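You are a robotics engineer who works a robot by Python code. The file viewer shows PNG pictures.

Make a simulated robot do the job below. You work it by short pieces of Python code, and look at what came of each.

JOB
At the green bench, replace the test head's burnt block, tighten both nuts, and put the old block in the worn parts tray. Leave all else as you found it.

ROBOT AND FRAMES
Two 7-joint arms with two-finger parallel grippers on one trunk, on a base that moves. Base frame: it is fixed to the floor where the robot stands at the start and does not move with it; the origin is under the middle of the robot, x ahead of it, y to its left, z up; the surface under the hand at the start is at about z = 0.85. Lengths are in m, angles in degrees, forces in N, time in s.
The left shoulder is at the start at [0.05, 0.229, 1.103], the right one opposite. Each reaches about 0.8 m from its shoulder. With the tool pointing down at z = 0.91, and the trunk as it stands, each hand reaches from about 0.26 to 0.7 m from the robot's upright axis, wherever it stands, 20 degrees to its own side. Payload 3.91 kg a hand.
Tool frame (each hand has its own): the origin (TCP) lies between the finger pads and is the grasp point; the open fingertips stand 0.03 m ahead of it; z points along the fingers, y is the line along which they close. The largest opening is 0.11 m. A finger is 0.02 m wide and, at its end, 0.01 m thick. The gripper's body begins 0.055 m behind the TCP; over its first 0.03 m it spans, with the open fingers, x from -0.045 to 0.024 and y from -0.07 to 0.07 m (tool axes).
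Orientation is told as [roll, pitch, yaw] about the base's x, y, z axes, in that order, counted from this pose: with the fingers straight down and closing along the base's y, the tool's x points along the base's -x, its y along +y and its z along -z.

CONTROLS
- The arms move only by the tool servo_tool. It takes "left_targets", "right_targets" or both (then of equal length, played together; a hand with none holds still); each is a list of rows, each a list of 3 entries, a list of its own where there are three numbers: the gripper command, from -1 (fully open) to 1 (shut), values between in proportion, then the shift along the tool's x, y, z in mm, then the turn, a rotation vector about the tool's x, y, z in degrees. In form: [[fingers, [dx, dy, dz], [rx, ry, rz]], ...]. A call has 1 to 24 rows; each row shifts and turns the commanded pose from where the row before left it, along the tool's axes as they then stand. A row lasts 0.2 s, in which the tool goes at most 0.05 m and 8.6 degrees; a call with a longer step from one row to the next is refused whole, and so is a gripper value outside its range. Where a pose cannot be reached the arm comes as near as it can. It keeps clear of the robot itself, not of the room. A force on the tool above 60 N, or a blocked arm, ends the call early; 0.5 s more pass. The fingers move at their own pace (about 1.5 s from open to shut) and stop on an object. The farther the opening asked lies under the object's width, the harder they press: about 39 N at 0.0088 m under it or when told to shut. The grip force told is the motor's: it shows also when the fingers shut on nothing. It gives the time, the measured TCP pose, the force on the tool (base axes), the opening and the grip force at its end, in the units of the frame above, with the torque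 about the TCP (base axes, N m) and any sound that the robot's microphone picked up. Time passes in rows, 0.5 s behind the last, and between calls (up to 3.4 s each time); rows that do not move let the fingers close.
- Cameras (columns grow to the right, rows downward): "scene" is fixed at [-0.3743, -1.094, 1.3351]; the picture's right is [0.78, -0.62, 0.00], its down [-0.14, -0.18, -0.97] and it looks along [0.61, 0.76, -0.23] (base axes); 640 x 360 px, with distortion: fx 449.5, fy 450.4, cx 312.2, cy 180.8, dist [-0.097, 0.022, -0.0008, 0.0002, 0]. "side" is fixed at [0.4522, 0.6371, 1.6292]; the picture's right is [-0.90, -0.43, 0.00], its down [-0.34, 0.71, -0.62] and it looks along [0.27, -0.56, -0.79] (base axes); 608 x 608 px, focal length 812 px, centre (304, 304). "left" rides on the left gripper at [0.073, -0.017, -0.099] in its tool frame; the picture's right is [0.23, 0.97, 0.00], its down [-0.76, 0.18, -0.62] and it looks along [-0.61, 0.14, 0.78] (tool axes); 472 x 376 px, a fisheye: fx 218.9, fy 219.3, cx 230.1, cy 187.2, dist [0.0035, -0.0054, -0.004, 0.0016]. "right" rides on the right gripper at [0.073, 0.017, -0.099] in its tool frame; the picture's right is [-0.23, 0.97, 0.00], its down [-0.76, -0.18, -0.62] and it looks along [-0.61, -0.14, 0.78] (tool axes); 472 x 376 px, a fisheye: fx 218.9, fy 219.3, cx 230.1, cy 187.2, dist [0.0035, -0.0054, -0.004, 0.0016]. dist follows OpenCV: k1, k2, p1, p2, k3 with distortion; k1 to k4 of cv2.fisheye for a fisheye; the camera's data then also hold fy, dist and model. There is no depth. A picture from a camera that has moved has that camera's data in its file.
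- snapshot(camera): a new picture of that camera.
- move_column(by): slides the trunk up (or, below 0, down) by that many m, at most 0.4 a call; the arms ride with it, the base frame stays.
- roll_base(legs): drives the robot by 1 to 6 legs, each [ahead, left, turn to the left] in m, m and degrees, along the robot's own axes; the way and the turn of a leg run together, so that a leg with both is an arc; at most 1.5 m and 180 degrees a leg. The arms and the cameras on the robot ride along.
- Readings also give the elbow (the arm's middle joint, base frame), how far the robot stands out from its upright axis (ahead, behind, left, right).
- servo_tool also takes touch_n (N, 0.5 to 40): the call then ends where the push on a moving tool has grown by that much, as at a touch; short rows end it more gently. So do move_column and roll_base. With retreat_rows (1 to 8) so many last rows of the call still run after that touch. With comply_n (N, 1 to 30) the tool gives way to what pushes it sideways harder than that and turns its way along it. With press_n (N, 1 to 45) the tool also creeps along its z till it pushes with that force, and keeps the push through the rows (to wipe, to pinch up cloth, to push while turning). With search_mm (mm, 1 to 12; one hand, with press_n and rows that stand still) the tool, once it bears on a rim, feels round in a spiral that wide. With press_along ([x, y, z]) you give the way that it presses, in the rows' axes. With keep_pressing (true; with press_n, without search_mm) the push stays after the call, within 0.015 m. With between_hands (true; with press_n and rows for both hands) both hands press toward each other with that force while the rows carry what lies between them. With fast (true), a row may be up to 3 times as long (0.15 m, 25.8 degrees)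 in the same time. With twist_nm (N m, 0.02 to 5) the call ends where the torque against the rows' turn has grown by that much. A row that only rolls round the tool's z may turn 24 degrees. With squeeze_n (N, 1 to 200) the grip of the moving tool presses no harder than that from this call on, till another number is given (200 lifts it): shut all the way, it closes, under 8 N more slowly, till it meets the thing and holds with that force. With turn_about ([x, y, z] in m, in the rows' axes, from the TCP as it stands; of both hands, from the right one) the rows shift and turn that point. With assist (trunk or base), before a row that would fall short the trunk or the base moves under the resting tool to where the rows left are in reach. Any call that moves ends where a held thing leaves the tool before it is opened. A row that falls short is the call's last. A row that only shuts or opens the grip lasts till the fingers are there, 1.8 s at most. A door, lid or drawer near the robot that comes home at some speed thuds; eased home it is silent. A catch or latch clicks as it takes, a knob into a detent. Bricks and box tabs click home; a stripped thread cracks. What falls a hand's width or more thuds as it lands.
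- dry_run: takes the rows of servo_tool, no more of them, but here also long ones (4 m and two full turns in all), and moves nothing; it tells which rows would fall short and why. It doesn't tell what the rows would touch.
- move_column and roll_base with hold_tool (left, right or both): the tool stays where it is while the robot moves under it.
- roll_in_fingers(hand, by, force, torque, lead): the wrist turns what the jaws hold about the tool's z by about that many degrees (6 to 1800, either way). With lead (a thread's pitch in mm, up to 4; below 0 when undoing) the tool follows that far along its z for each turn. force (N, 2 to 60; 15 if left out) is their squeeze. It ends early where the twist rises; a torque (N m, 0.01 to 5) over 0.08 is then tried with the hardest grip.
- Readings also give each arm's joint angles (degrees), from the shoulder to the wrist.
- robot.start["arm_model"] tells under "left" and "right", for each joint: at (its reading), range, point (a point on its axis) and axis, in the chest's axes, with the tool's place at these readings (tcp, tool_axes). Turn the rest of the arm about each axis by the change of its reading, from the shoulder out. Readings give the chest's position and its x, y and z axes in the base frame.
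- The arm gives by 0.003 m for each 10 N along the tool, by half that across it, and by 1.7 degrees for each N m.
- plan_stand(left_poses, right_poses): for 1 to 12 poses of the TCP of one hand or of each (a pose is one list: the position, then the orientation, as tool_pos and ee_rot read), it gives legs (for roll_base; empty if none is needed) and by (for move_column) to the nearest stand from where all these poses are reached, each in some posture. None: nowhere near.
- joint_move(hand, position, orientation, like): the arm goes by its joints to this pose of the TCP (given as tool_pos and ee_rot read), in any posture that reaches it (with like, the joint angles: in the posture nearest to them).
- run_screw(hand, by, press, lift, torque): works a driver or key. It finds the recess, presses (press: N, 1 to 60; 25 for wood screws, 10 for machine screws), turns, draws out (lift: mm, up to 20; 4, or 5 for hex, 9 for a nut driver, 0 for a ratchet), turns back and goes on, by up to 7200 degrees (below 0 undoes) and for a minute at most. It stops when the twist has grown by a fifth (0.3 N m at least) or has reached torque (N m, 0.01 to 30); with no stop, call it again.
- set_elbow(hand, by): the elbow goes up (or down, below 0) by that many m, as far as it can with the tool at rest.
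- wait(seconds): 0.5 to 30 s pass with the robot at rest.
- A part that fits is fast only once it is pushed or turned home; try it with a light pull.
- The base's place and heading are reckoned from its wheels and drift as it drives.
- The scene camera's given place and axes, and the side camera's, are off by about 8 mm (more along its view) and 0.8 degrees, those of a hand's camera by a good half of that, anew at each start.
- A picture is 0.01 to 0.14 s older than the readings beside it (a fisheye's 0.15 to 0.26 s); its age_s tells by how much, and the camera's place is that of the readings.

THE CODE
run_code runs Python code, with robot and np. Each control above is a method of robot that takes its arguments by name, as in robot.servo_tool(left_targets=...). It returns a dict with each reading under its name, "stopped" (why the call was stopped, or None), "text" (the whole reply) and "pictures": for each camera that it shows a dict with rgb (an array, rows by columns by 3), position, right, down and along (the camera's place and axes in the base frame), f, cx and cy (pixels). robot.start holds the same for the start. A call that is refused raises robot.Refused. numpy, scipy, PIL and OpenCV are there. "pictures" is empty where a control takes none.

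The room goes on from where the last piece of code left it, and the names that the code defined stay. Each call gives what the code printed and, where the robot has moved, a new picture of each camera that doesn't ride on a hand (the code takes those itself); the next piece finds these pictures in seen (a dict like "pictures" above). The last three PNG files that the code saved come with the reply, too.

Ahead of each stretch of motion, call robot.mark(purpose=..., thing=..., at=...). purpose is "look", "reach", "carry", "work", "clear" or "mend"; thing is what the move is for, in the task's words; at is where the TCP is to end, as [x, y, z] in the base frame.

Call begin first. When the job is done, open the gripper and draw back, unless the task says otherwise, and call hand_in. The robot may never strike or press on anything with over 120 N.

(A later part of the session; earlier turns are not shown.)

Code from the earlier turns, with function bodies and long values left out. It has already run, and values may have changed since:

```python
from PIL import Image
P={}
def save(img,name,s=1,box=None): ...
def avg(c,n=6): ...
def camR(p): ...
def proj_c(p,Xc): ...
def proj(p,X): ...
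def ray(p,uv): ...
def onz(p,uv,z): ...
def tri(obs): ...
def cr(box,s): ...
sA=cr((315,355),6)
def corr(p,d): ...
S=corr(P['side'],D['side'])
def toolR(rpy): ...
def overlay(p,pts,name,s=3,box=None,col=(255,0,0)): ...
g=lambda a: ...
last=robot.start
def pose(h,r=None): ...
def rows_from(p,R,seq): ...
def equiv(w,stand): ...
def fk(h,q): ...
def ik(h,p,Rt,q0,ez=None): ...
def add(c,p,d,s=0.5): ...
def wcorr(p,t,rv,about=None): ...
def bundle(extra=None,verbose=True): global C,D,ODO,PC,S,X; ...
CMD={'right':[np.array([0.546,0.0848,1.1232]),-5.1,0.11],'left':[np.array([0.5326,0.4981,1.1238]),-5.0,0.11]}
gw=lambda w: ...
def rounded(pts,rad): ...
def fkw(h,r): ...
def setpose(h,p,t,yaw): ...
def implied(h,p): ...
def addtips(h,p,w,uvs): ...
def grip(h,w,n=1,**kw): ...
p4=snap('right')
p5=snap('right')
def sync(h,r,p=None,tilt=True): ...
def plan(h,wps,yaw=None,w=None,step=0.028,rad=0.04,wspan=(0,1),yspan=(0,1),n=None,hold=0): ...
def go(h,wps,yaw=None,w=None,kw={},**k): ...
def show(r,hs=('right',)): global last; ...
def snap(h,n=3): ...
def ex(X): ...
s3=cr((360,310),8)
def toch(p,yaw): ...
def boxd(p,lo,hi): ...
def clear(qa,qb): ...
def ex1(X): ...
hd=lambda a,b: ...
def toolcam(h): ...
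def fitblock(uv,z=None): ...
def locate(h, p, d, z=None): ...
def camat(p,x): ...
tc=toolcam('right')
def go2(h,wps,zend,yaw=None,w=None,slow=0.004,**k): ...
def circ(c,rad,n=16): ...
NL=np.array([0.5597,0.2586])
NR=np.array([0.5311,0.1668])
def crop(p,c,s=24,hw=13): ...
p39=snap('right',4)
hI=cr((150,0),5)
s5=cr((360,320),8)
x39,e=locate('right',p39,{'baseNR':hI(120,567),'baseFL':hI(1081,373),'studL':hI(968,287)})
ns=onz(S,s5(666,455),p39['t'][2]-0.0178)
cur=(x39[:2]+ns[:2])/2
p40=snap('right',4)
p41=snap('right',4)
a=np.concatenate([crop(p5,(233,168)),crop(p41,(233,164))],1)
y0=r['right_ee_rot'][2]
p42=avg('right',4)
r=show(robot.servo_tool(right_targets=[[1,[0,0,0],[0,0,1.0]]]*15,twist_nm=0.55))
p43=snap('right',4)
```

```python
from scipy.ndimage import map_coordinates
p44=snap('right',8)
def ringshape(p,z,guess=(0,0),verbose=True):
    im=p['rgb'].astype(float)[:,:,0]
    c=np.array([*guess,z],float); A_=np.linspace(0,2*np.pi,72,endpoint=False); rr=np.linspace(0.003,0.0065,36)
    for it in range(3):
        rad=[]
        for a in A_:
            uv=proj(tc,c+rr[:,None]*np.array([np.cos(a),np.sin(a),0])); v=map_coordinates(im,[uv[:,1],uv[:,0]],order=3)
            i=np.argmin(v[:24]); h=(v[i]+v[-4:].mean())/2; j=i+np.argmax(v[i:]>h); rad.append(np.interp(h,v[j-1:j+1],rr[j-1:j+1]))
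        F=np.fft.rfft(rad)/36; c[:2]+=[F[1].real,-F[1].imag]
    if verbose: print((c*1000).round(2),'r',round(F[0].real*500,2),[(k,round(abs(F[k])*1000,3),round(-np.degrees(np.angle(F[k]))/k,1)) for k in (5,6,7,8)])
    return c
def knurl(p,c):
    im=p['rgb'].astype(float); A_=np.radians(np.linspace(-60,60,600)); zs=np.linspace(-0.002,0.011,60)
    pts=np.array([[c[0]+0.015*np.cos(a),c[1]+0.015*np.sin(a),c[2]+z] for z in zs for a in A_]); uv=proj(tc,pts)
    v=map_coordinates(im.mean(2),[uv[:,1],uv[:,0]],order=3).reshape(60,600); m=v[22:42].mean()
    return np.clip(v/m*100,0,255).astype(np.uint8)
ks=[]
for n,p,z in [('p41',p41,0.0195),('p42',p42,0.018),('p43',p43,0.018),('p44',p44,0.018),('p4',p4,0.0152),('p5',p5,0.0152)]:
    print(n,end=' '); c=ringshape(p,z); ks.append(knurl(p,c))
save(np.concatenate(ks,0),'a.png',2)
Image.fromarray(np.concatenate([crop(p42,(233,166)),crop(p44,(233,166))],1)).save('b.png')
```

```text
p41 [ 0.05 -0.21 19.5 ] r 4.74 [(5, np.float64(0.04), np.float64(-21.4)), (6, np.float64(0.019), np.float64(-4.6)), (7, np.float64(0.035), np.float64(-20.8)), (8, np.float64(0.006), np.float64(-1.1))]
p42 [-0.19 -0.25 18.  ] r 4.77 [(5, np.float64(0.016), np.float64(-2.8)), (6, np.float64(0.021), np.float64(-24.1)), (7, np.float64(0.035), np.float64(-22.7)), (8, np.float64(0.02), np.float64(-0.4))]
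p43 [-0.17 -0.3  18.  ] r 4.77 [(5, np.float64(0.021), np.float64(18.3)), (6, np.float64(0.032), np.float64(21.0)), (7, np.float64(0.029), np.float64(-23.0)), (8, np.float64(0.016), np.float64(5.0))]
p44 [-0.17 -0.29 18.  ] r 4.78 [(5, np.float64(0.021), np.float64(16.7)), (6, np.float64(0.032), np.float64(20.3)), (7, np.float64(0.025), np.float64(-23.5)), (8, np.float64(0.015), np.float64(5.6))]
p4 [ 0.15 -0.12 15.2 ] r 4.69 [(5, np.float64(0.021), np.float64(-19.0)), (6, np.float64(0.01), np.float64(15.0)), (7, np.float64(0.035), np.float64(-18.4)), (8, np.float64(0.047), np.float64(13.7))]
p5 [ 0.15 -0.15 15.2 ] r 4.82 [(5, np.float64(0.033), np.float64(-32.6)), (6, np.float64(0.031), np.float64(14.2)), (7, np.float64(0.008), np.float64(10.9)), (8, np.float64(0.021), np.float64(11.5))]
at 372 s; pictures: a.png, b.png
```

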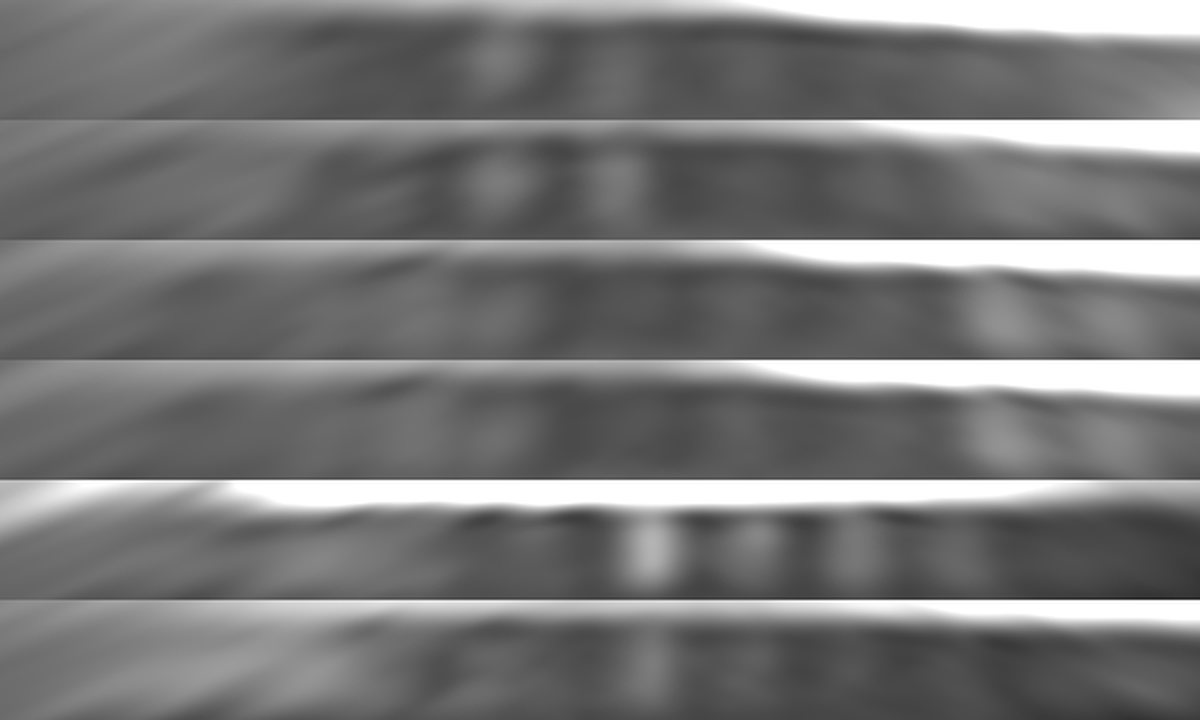

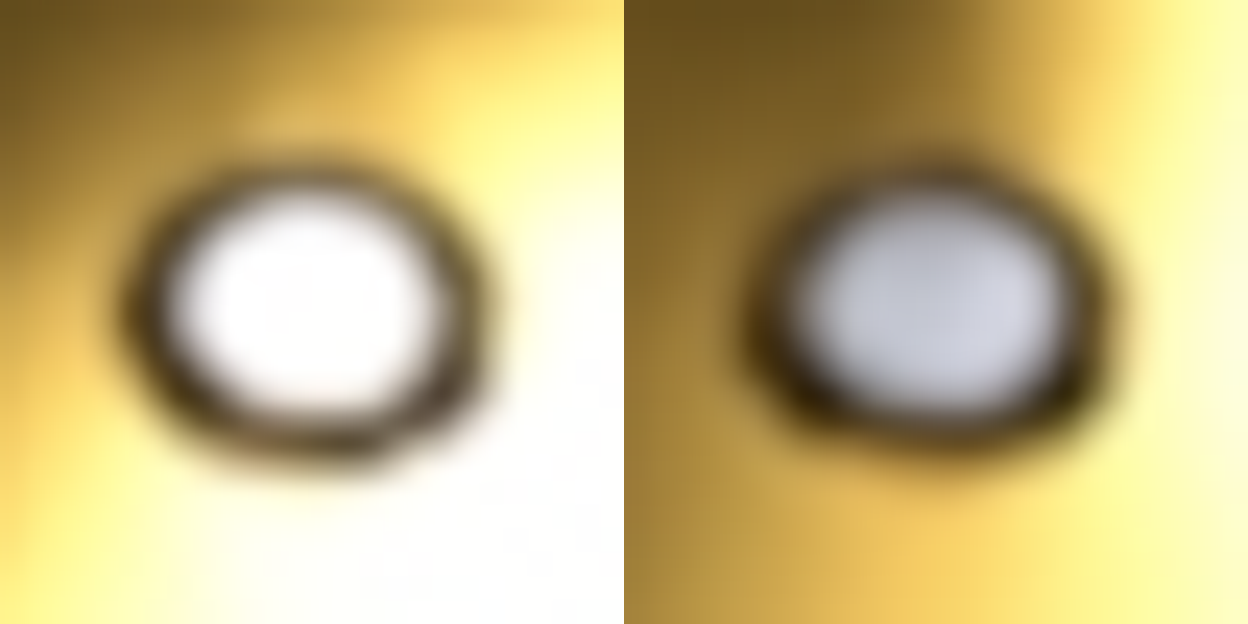

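```python
psA=avg('side',6)
y0=r['right_ee_rot'][2]
r=show(robot.servo_tool(right_targets=[[1,[0,0,0],[0,0,3.0]]]*9,twist_nm=0.45))
print('turned',y0-r['right_ee_rot'][2])
p45=snap('right',6); psB=avg('side',6)
save(np.concatenate([knurl(p,ringshape(p,0.018)) for p in (p42,p44,p45)],0),'a.png',2)
Image.fromarray(np.concatenate([crop(psA,(440,390),14,22),crop(psB,(440,390),14,22)],1)).save('b.png')
```

```text
time: 373.5 | right_tool_pos: [0.5316, 0.1653, 0.9334] | right_ee_rot: [0.0, -0.1, -111.7] | right_ft_force: [-0.7, 0.7, 0.9] | right_ft_torque: [0.05, 0.09, -0.17] | right_width: 0.0278 | right_grasp_force: 38.8 | right_joint angles: [93.7, 1.0, -89.7, 88.2, -86.5, 90.6, 14.0] | right joints allow a turn about the tool's z of: [160.0, -180.0] | stopped in row 6 (right hand): the torque grew by the amount asked; the commanded pose is now the measured one
turned 16.200000000000003
[-0.19 -0.25 18.  ] r 4.77 [(5, np.float64(0.016), np.float64(-2.8)), (6, np.float64(0.021), np.float64(-24.1)), (7, np.float64(0.035), np.float64(-22.7)), (8, np.float64(0.02), np.float64(-0.4))]
[-0.17 -0.29 18.  ] r 4.78 [(5, np.float64(0.021), np.float64(16.7)), (6, np.float64(0.032), np.float64(20.3)), (7, np.float64(0.025), np.float64(-23.5)), (8, np.float64(0.015), np.float64(5.6))]
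[-0.17 -0.23 18.  ] r 4.8 [(5, np.float64(0.051), np.float64(19.0)), (6, np.float64(0.025), np.float64(-3.0)), (7, np.float64(0.029), np.float64(-18.4)), (8, np.float64(0.031), np.float64(7.2))]
at 374 s; pictures: scene, side, a.png, b.png
```

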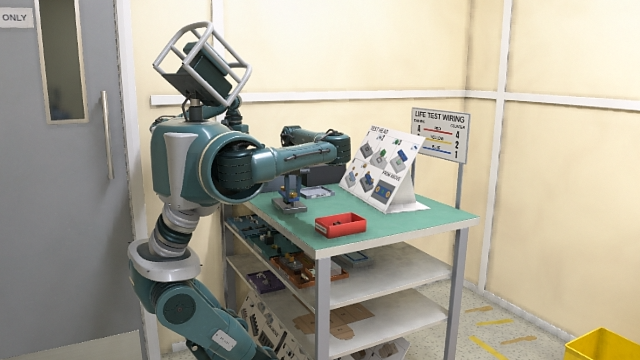

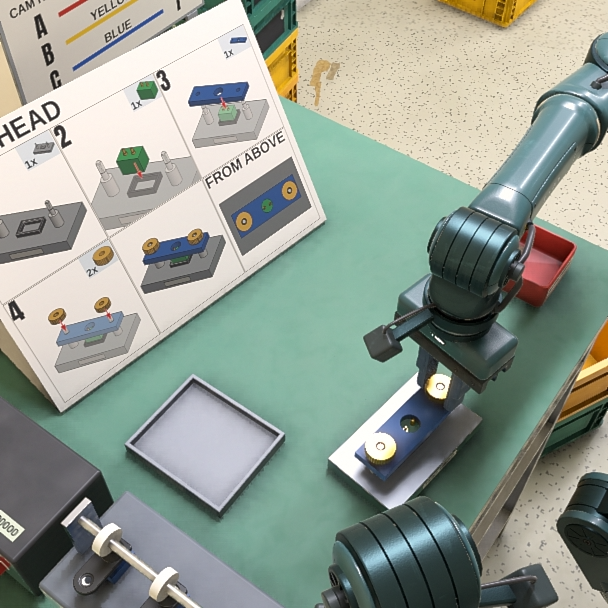

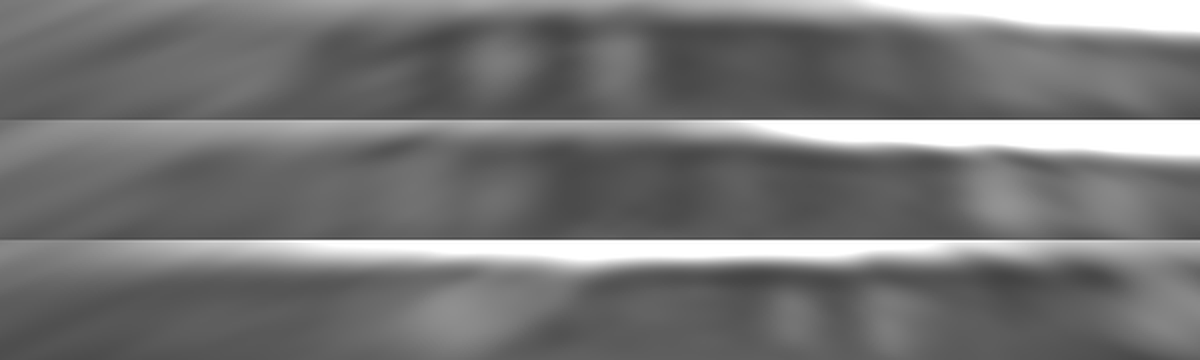

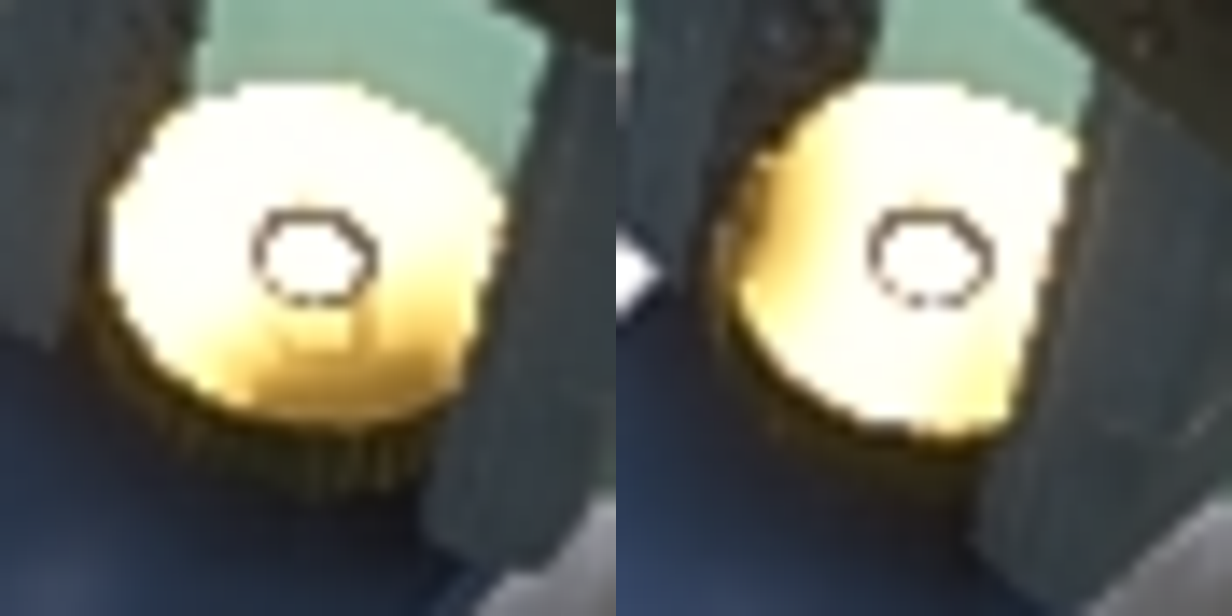

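```python
def knurlS(p,c):
    im=p['rgb'].astype(float)[:,:,:2].mean(2); a0=np.arctan2(S['position'][1]-c[1],S['position'][0]-c[0])
    A_=a0+np.radians(np.linspace(-50,50,500)); zs=np.linspace(0.9145,0.9085,30)
    uv=proj(S,np.array([[c[0]+0.015*np.cos(a),c[1]+0.015*np.sin(a),z] for z in zs for a in A_]))
    v=map_coordinates(im,[uv[:,1],uv[:,0]],order=3).reshape(30,500); return v
def enh(p,gain): 
    q=dict(p); q['rgb']=np.clip(p['rgb'].astype(float)*gain,0,255).astype(np.uint8); return q
psB=avg('side',12)
Image.fromarray(np.concatenate([crop(enh(psA,3),(440,396),20,15),crop(enh(psB,3),(440,396),20,15)],1)).save('a.png')
p45=snap('right',12)
Image.fromarray(np.concatenate([crop(enh(p,3.5),(233,146),22,24)[330:700] for p in (p42,p44,p45)],0)).save('b.png')
```

```text
at 374 s; pictures: a.png, b.png
```

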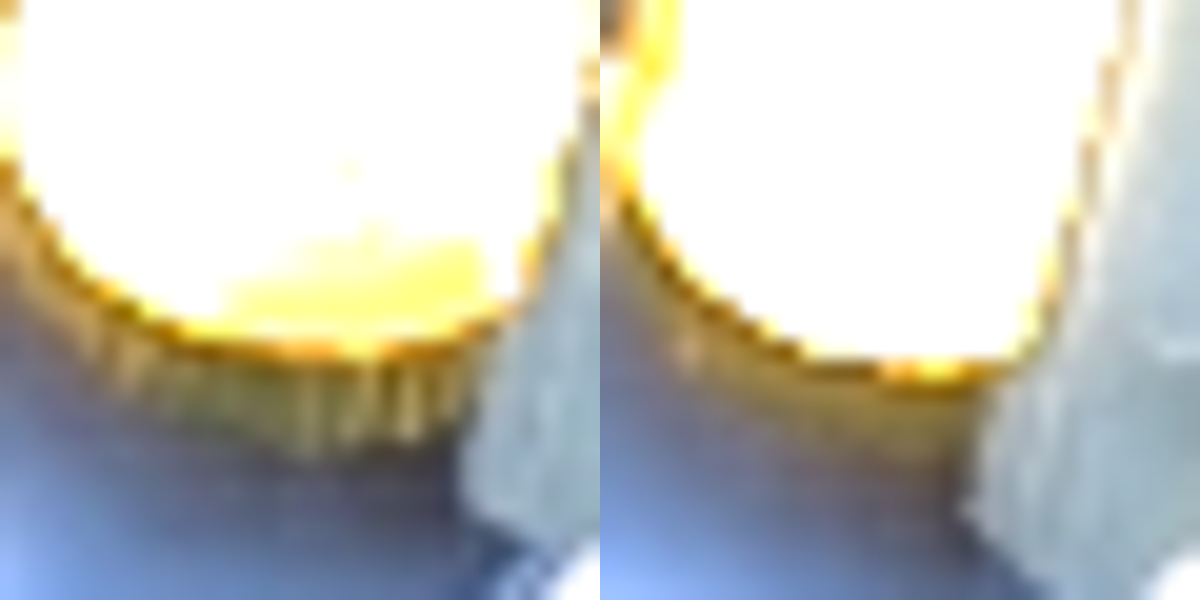

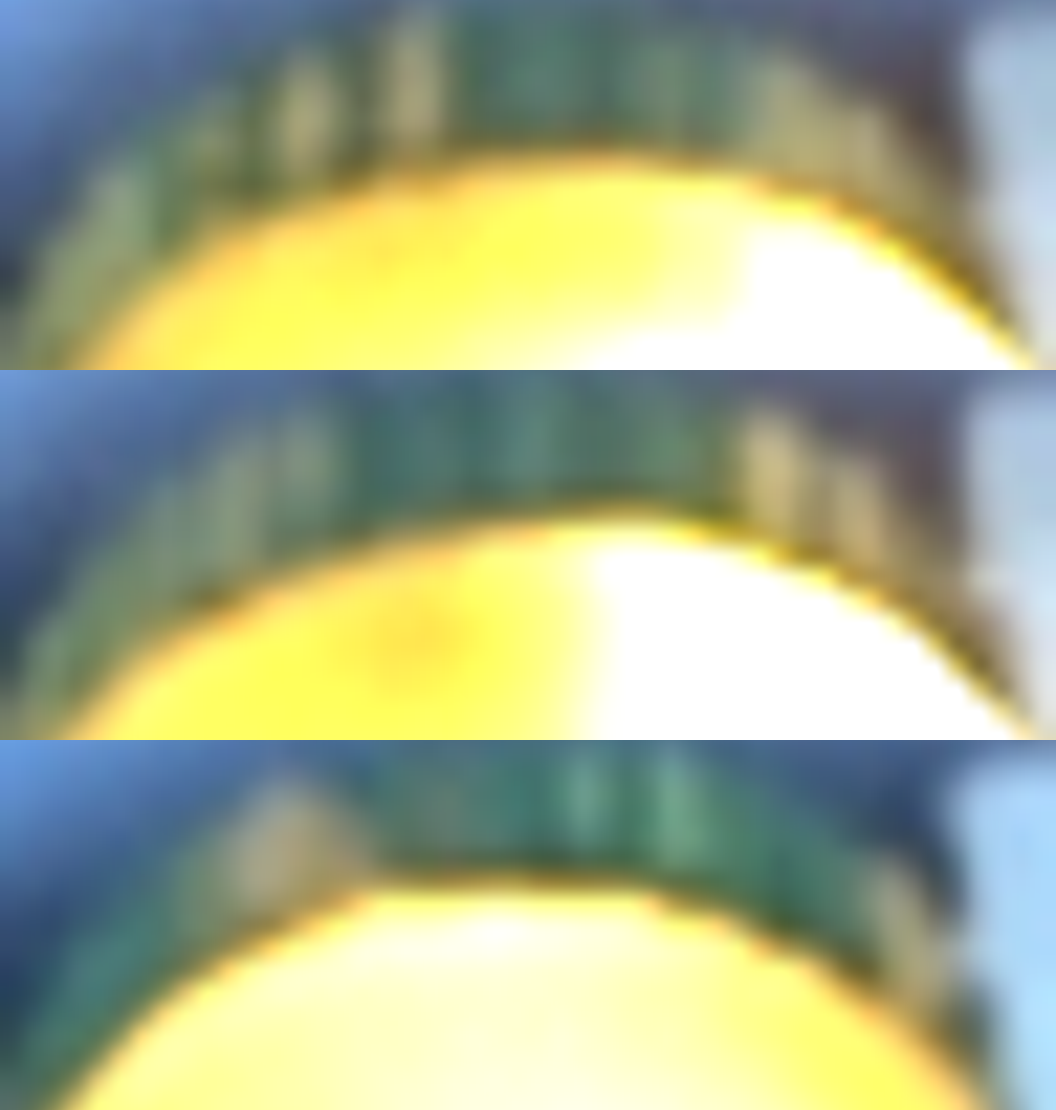

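```python
sync('right',last,p45,tilt=False); c=CMD['right'][0].copy(); print(CMD['right'])
robot.mark(purpose='clear',thing='first nut',at=[c[0],c[1],0.96])
r=grip('right',0.044)
robot.mark(purpose='reach',thing='second nut',at=[*NL,0.9345])
r=go2('right',[[c[0],c[1],0.97],[*NL,0.97],[*NL,0.950]],0.9345,yaw=-95,rad=0.015,yspan=(0.15,0.9),step=0.022,slow=0.005)
p46=snap('right',4); print(p46['t'])
zz=p46['t'][2]-0.9164
overlay(dict(tc,rgb=p46['rgb']),circ([0,0,zz],0.015)+[[0,0,zz]],'a.png',10,(185,120,285,200))
```

```text
[array([0.5319, 0.1656, 0.9338]), -111.7, 0]
time: 374.1 | right_tool_pos: [0.5317, 0.1652, 0.9335] | right_ee_rot: [0.1, -0.1, -111.3] | right_ft_force: [0.3, -0.1, 0.2] | right_mean force: [-0.29, 0.32, -0.22] | right_ft_torque: [0.02, -0.01, 0.0] | right_width: 0.0446 | right_grasp_force: 0.0 | right_joint angles: [93.7, 1.0, -89.7, 88.2, -86.5, 90.6, 13.5] | right joints allow a turn about the tool's z of: [160.0, -180.0]
time: 376.6 | right_tool_pos: [0.5592, 0.2605, 0.9361] | right_ee_rot: [0.2, -0.3, -94.7] | right_ft_force: [-0.7, -0.1, 1.0] | right_ft_torque: [-0.02, 0.01, 0.0] | right_width: 0.0446 | right_grasp_force: 0.1 | right_joint angles: [93.8, -19.1, -89.8, 59.5, -86.5, 91.2, -11.6] | right joints allow a turn about the tool's z of: [180.0, -160.0]
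rows 12 aim [array([0.5597, 0.2586, 0.9345]), -95, 0.044] err mm [-0.5  1.9  1.6] [0.8 1.6 0.9]
[0.5598 0.2607 0.9351]
at 377 s; pictures: scene, side, a.png
```

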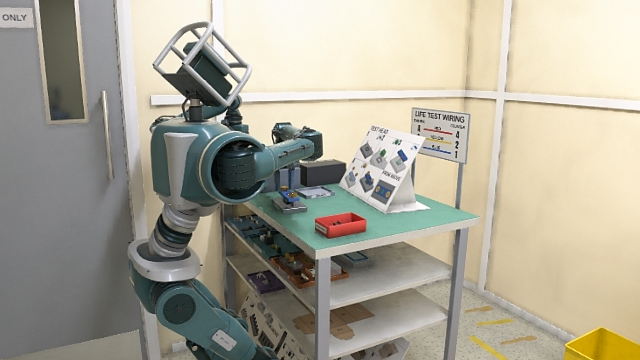

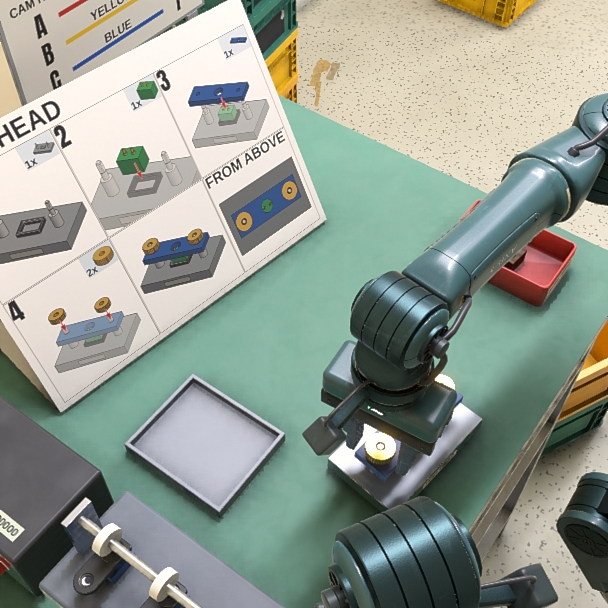

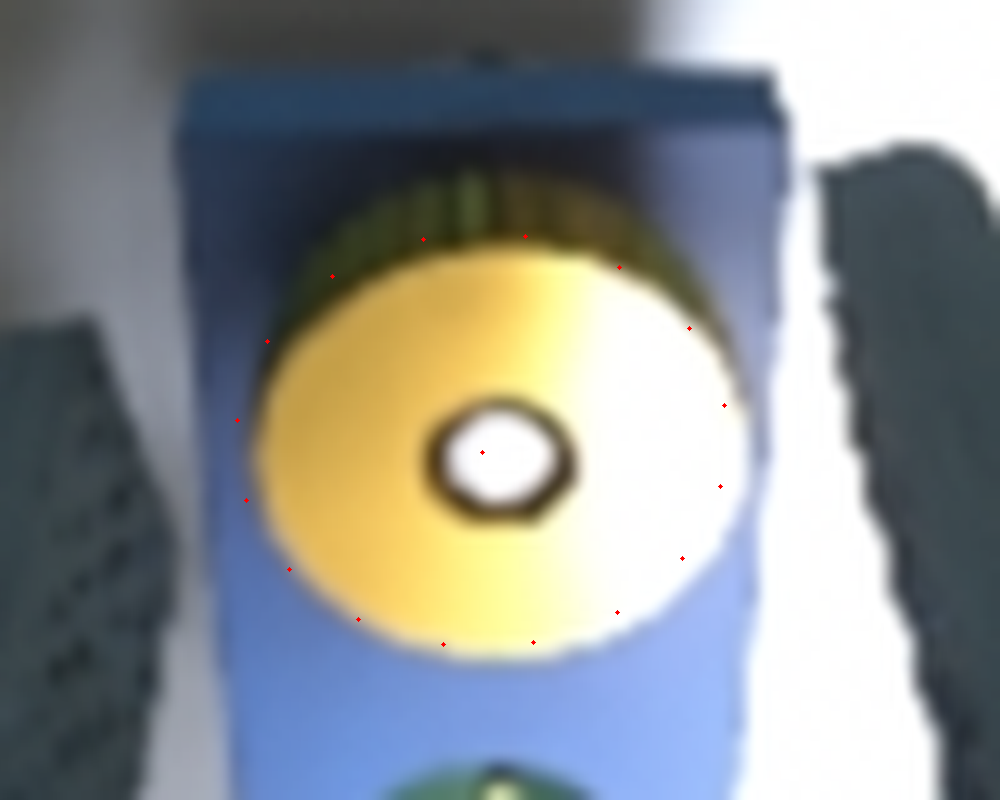

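```python
p46=snap('right',4); cc=ringshape(p46,zz,(-0.001,0.001))
robot.mark(purpose='work',thing='second nut',at=[*NL,0.9345])
r=show(robot.servo_tool(right_targets=[[gw(0.037),[float(cc[0]*1000),float(cc[1]*1000),0.6],[0,0,0]],[1,[0,0,0],[0,0,0]]]))
y0=r['right_ee_rot'][2]; p47=snap('right',4)
r=show(robot.servo_tool(right_targets=[[1,[0,0,0],[0,0,3.0]]]*14,twist_nm=0.58))
print('turned',y0-r['right_ee_rot'][2]); CMD['right'][2]=0
p48=snap('right',6)
Image.fromarray(np.concatenate([crop(enh(p,2.5),(233,146),22,24)[330:700] for p in (p47,p48)],0)).save('a.png')
```

```text
[-0.95  0.92 18.7 ] r 4.73 [(5, np.float64(0.034), np.float64(22.7)), (6, np.float64(0.019), np.float64(-8.2)), (7, np.float64(0.056), np.float64(9.6)), (8, np.float64(0.058), np.float64(-11.8))]
time: 377.3 | right_tool_pos: [0.5594, 0.2589, 0.9345] | right_ee_rot: [0.2, -0.2, -94.7] | right_ft_force: [0.7, 1.9, 0.9] | right_ft_torque: [0.02, -0.05, 0.0] | right_width: 0.0278 | right_grasp_force: 38.7 | right_joint angles: [93.7, -18.7, -89.8, 60.0, -86.6, 91.0, -11.5] | right joints allow a turn about the tool's z of: [180.0, -160.0]
time: 379.0 | right_tool_pos: [0.5603, 0.2585, 0.9347] | right_ee_rot: [0.2, -0.1, -104.9] | right_ft_force: [-0.3, -0.3, -0.1] | right_ft_torque: [0.05, -0.03, -0.02] | right_width: 0.0277 | right_grasp_force: 39.1 | right_joint angles: [93.9, -18.6, -90.0, 60.2, -86.4, 90.9, -1.3] | right joints allow a turn about the tool's z of: [170.0, -170.0] | stopped in row 5 (right hand): the torque grew by the amount asked; the commanded pose is now the measured one
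turned 10.200000000000003
at 379 s; pictures: scene, side, a.png
```

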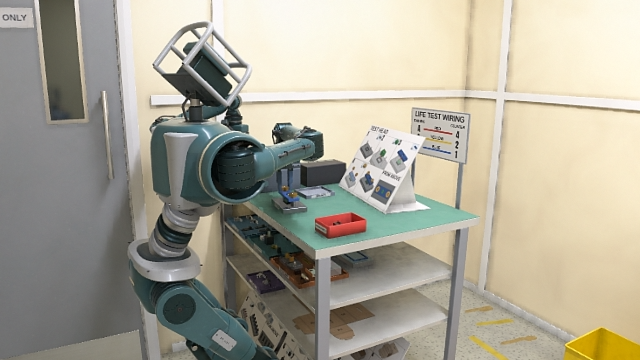

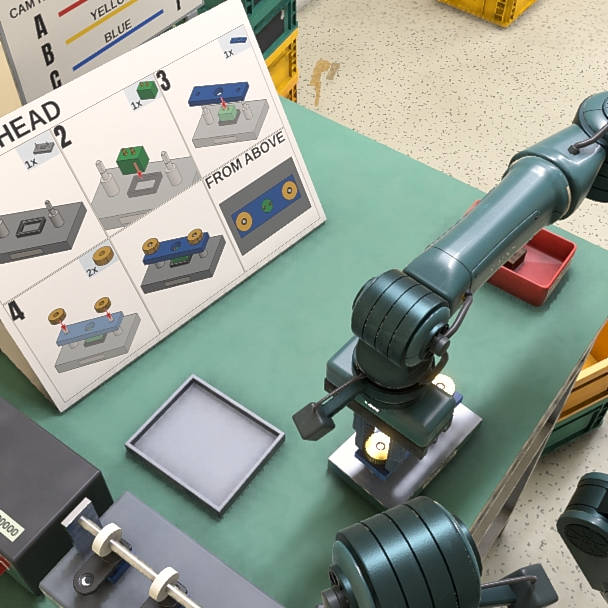

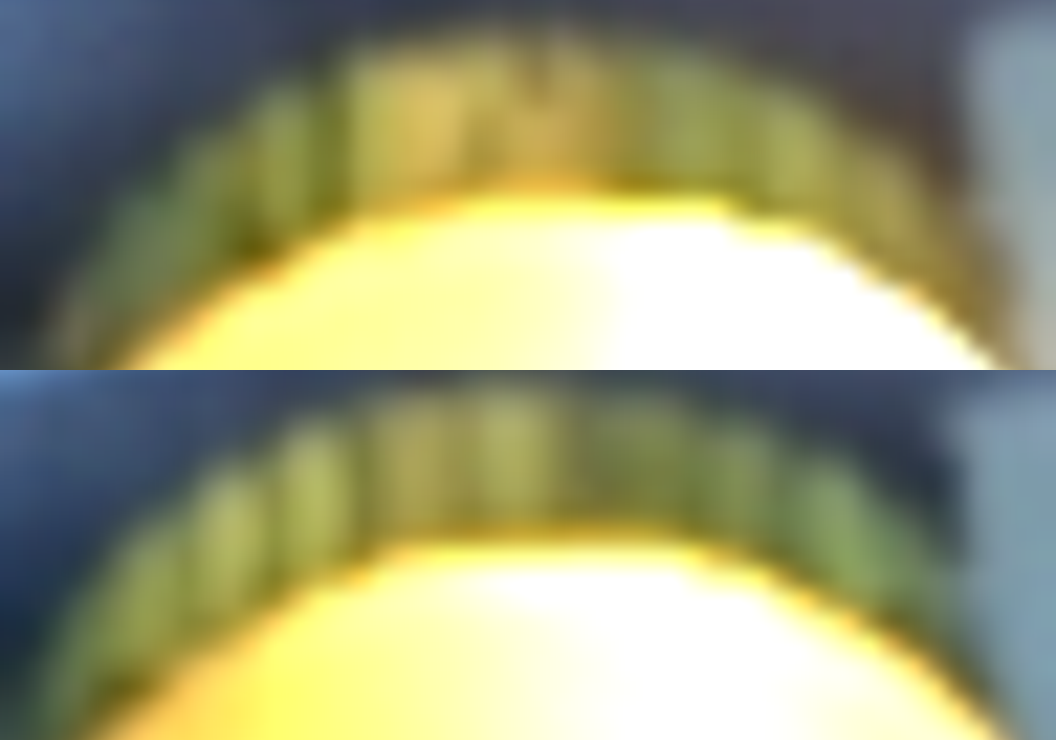

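```python
sync('right',last,p48,tilt=False); c=CMD['right'][0].copy(); END=[0.45,0.03,1.07]
robot.mark(purpose='clear',thing='test head',at=END)
r=grip('right',0.046)
rows,end=plan('right',[[c[0],c[1],1.015],END],yaw=-75,w=0.11,rad=0.04,step=0.036,wspan=(0.12,0.8),yspan=(0.15,1))
lrows=[[float(gw(0.036+(0.11-0.036)*min(1,(i+1)/6))),[0,0,0],[0,0,0]] for i in range(len(rows))]
r=show(robot.servo_tool(right_targets=rows,left_targets=lrows),('left','right'))
pf=avg('side',6); pcf=avg('scene',4)
Image.fromarray(np.concatenate([crop(P['side'],(408,430),4,80),crop(pf,(408,430),4,80)],1)).save('a.png')
Image.fromarray(np.concatenate([crop(P['side'],(410,418),8,48),crop(pf,(410,418),8,48)],1)).save('b.png')
save(avg('left',3)['rgb'],'c.png',2)
```

```text
time: 379.8 | right_tool_pos: [0.5603, 0.2585, 0.9347] | right_ee_rot: [0.2, -0.1, -104.5] | right_ft_force: [-0.1, -0.5, 0.0] | right_mean force: [-0.05, -0.26, 0.2] | right_ft_torque: [-0.02, -0.01, 0.03] | right_width: 0.0466 | right_grasp_force: 0.1 | right_joint angles: [93.9, -18.6, -90.0, 60.2, -86.4, 90.8, -1.5] | right joints allow a turn about the tool's z of: [170.0, -170.0]
time: 382.5 | left_tool_pos: [0.4773, 0.4831, 1.0327] | left_ee_rot: [-0.1, 0.1, 24.7] | left_ft_force: [-1.3, -0.2, -0.5] | left_ft_torque: [-0.01, 0.0, -0.01] | left_width: 0.11 | left_grasp_force: 0.0 | left_joint angles: [108.5, 88.9, -83.4, 121.3, 104.0, -111.0, 64.6] | right_tool_pos: [0.4493, 0.0299, 1.0701] | right_ee_rot: [0.5, -0.2, -74.7] | right_ft_force: [-0.3, 0.3, -0.7] | right_ft_torque: [-0.02, 0.01, -0.01] | right_width: 0.1101 | right_grasp_force: 0.1 | right_joint angles: [108.4, 26.9, -77.5, 115.5, -66.3, 101.1, -17.4] | left joints allow a turn about the tool's z of: [230.0, -100.0] | right joints allow a turn about the tool's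 z of: [240.0, -160.0]
at 382 s; pictures: scene, side, a.png, b.png, c.png
```

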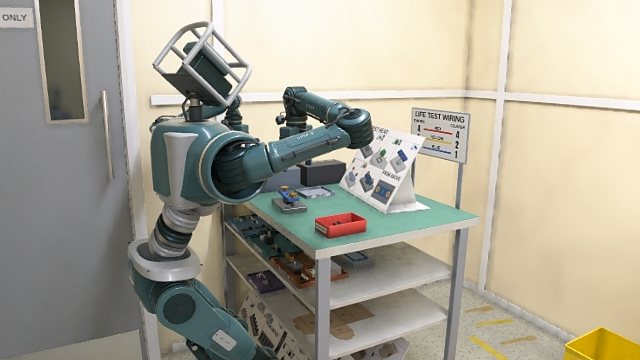

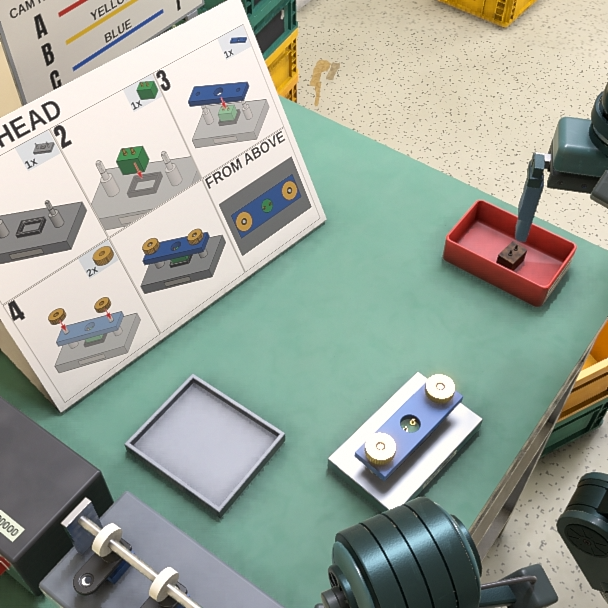

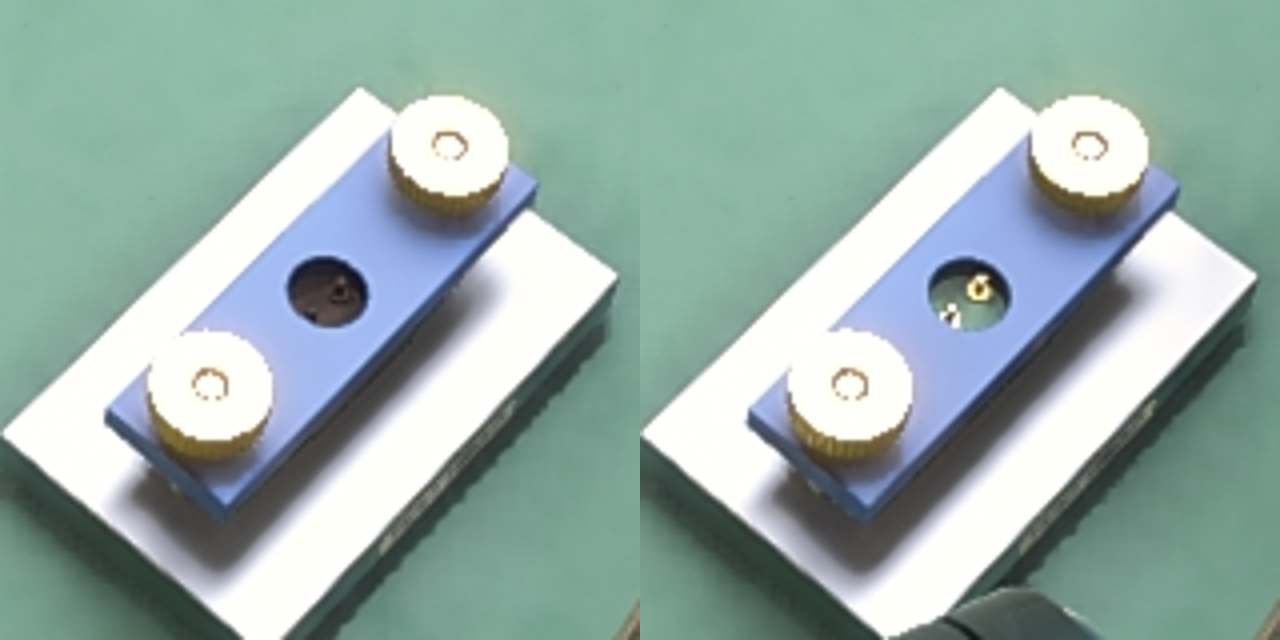

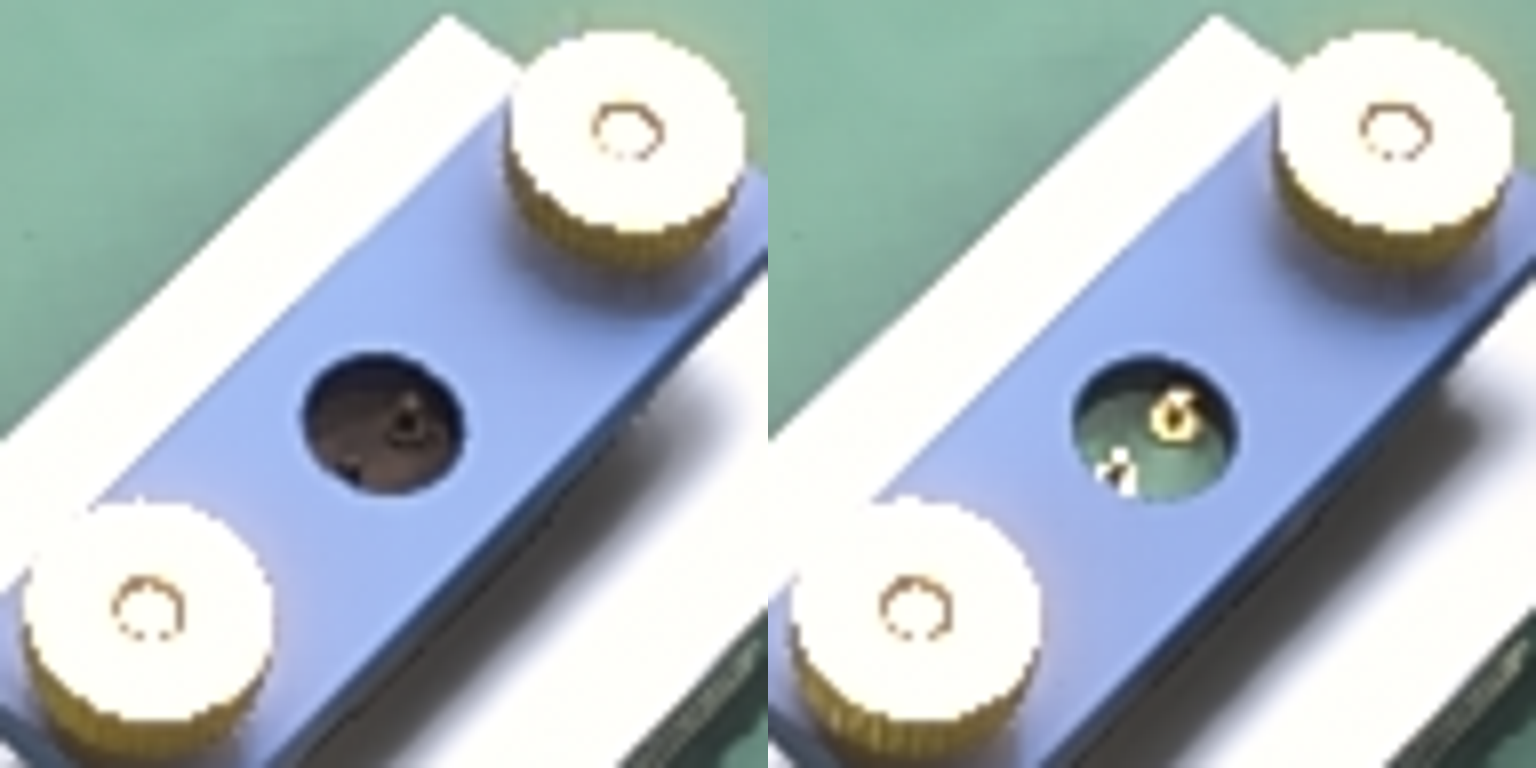

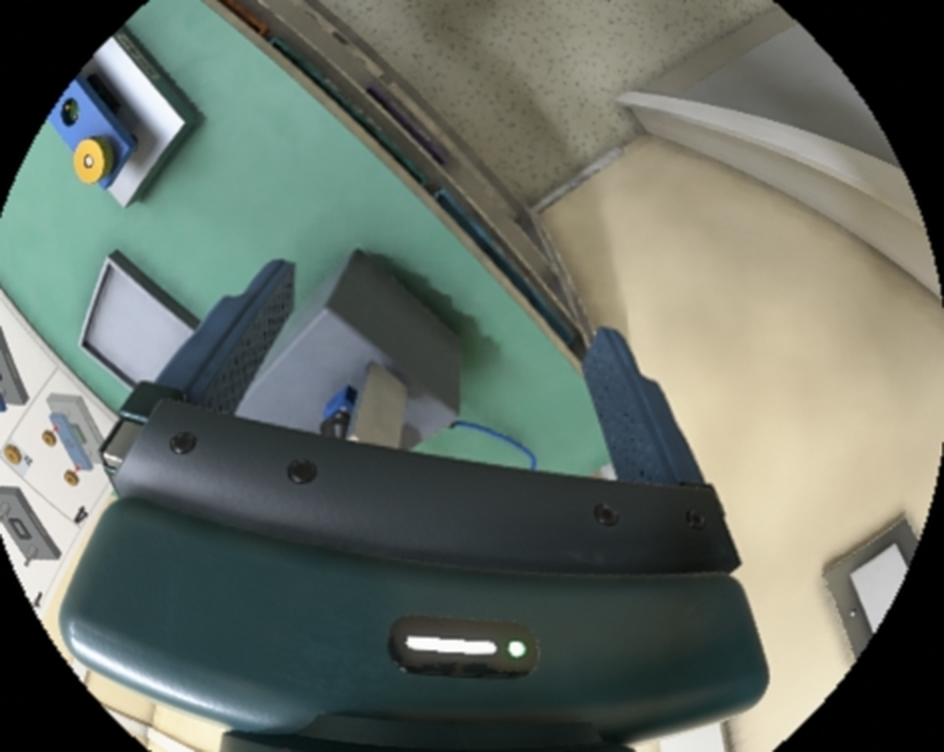

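Request:
hand_in()

```text
Handed in.
```

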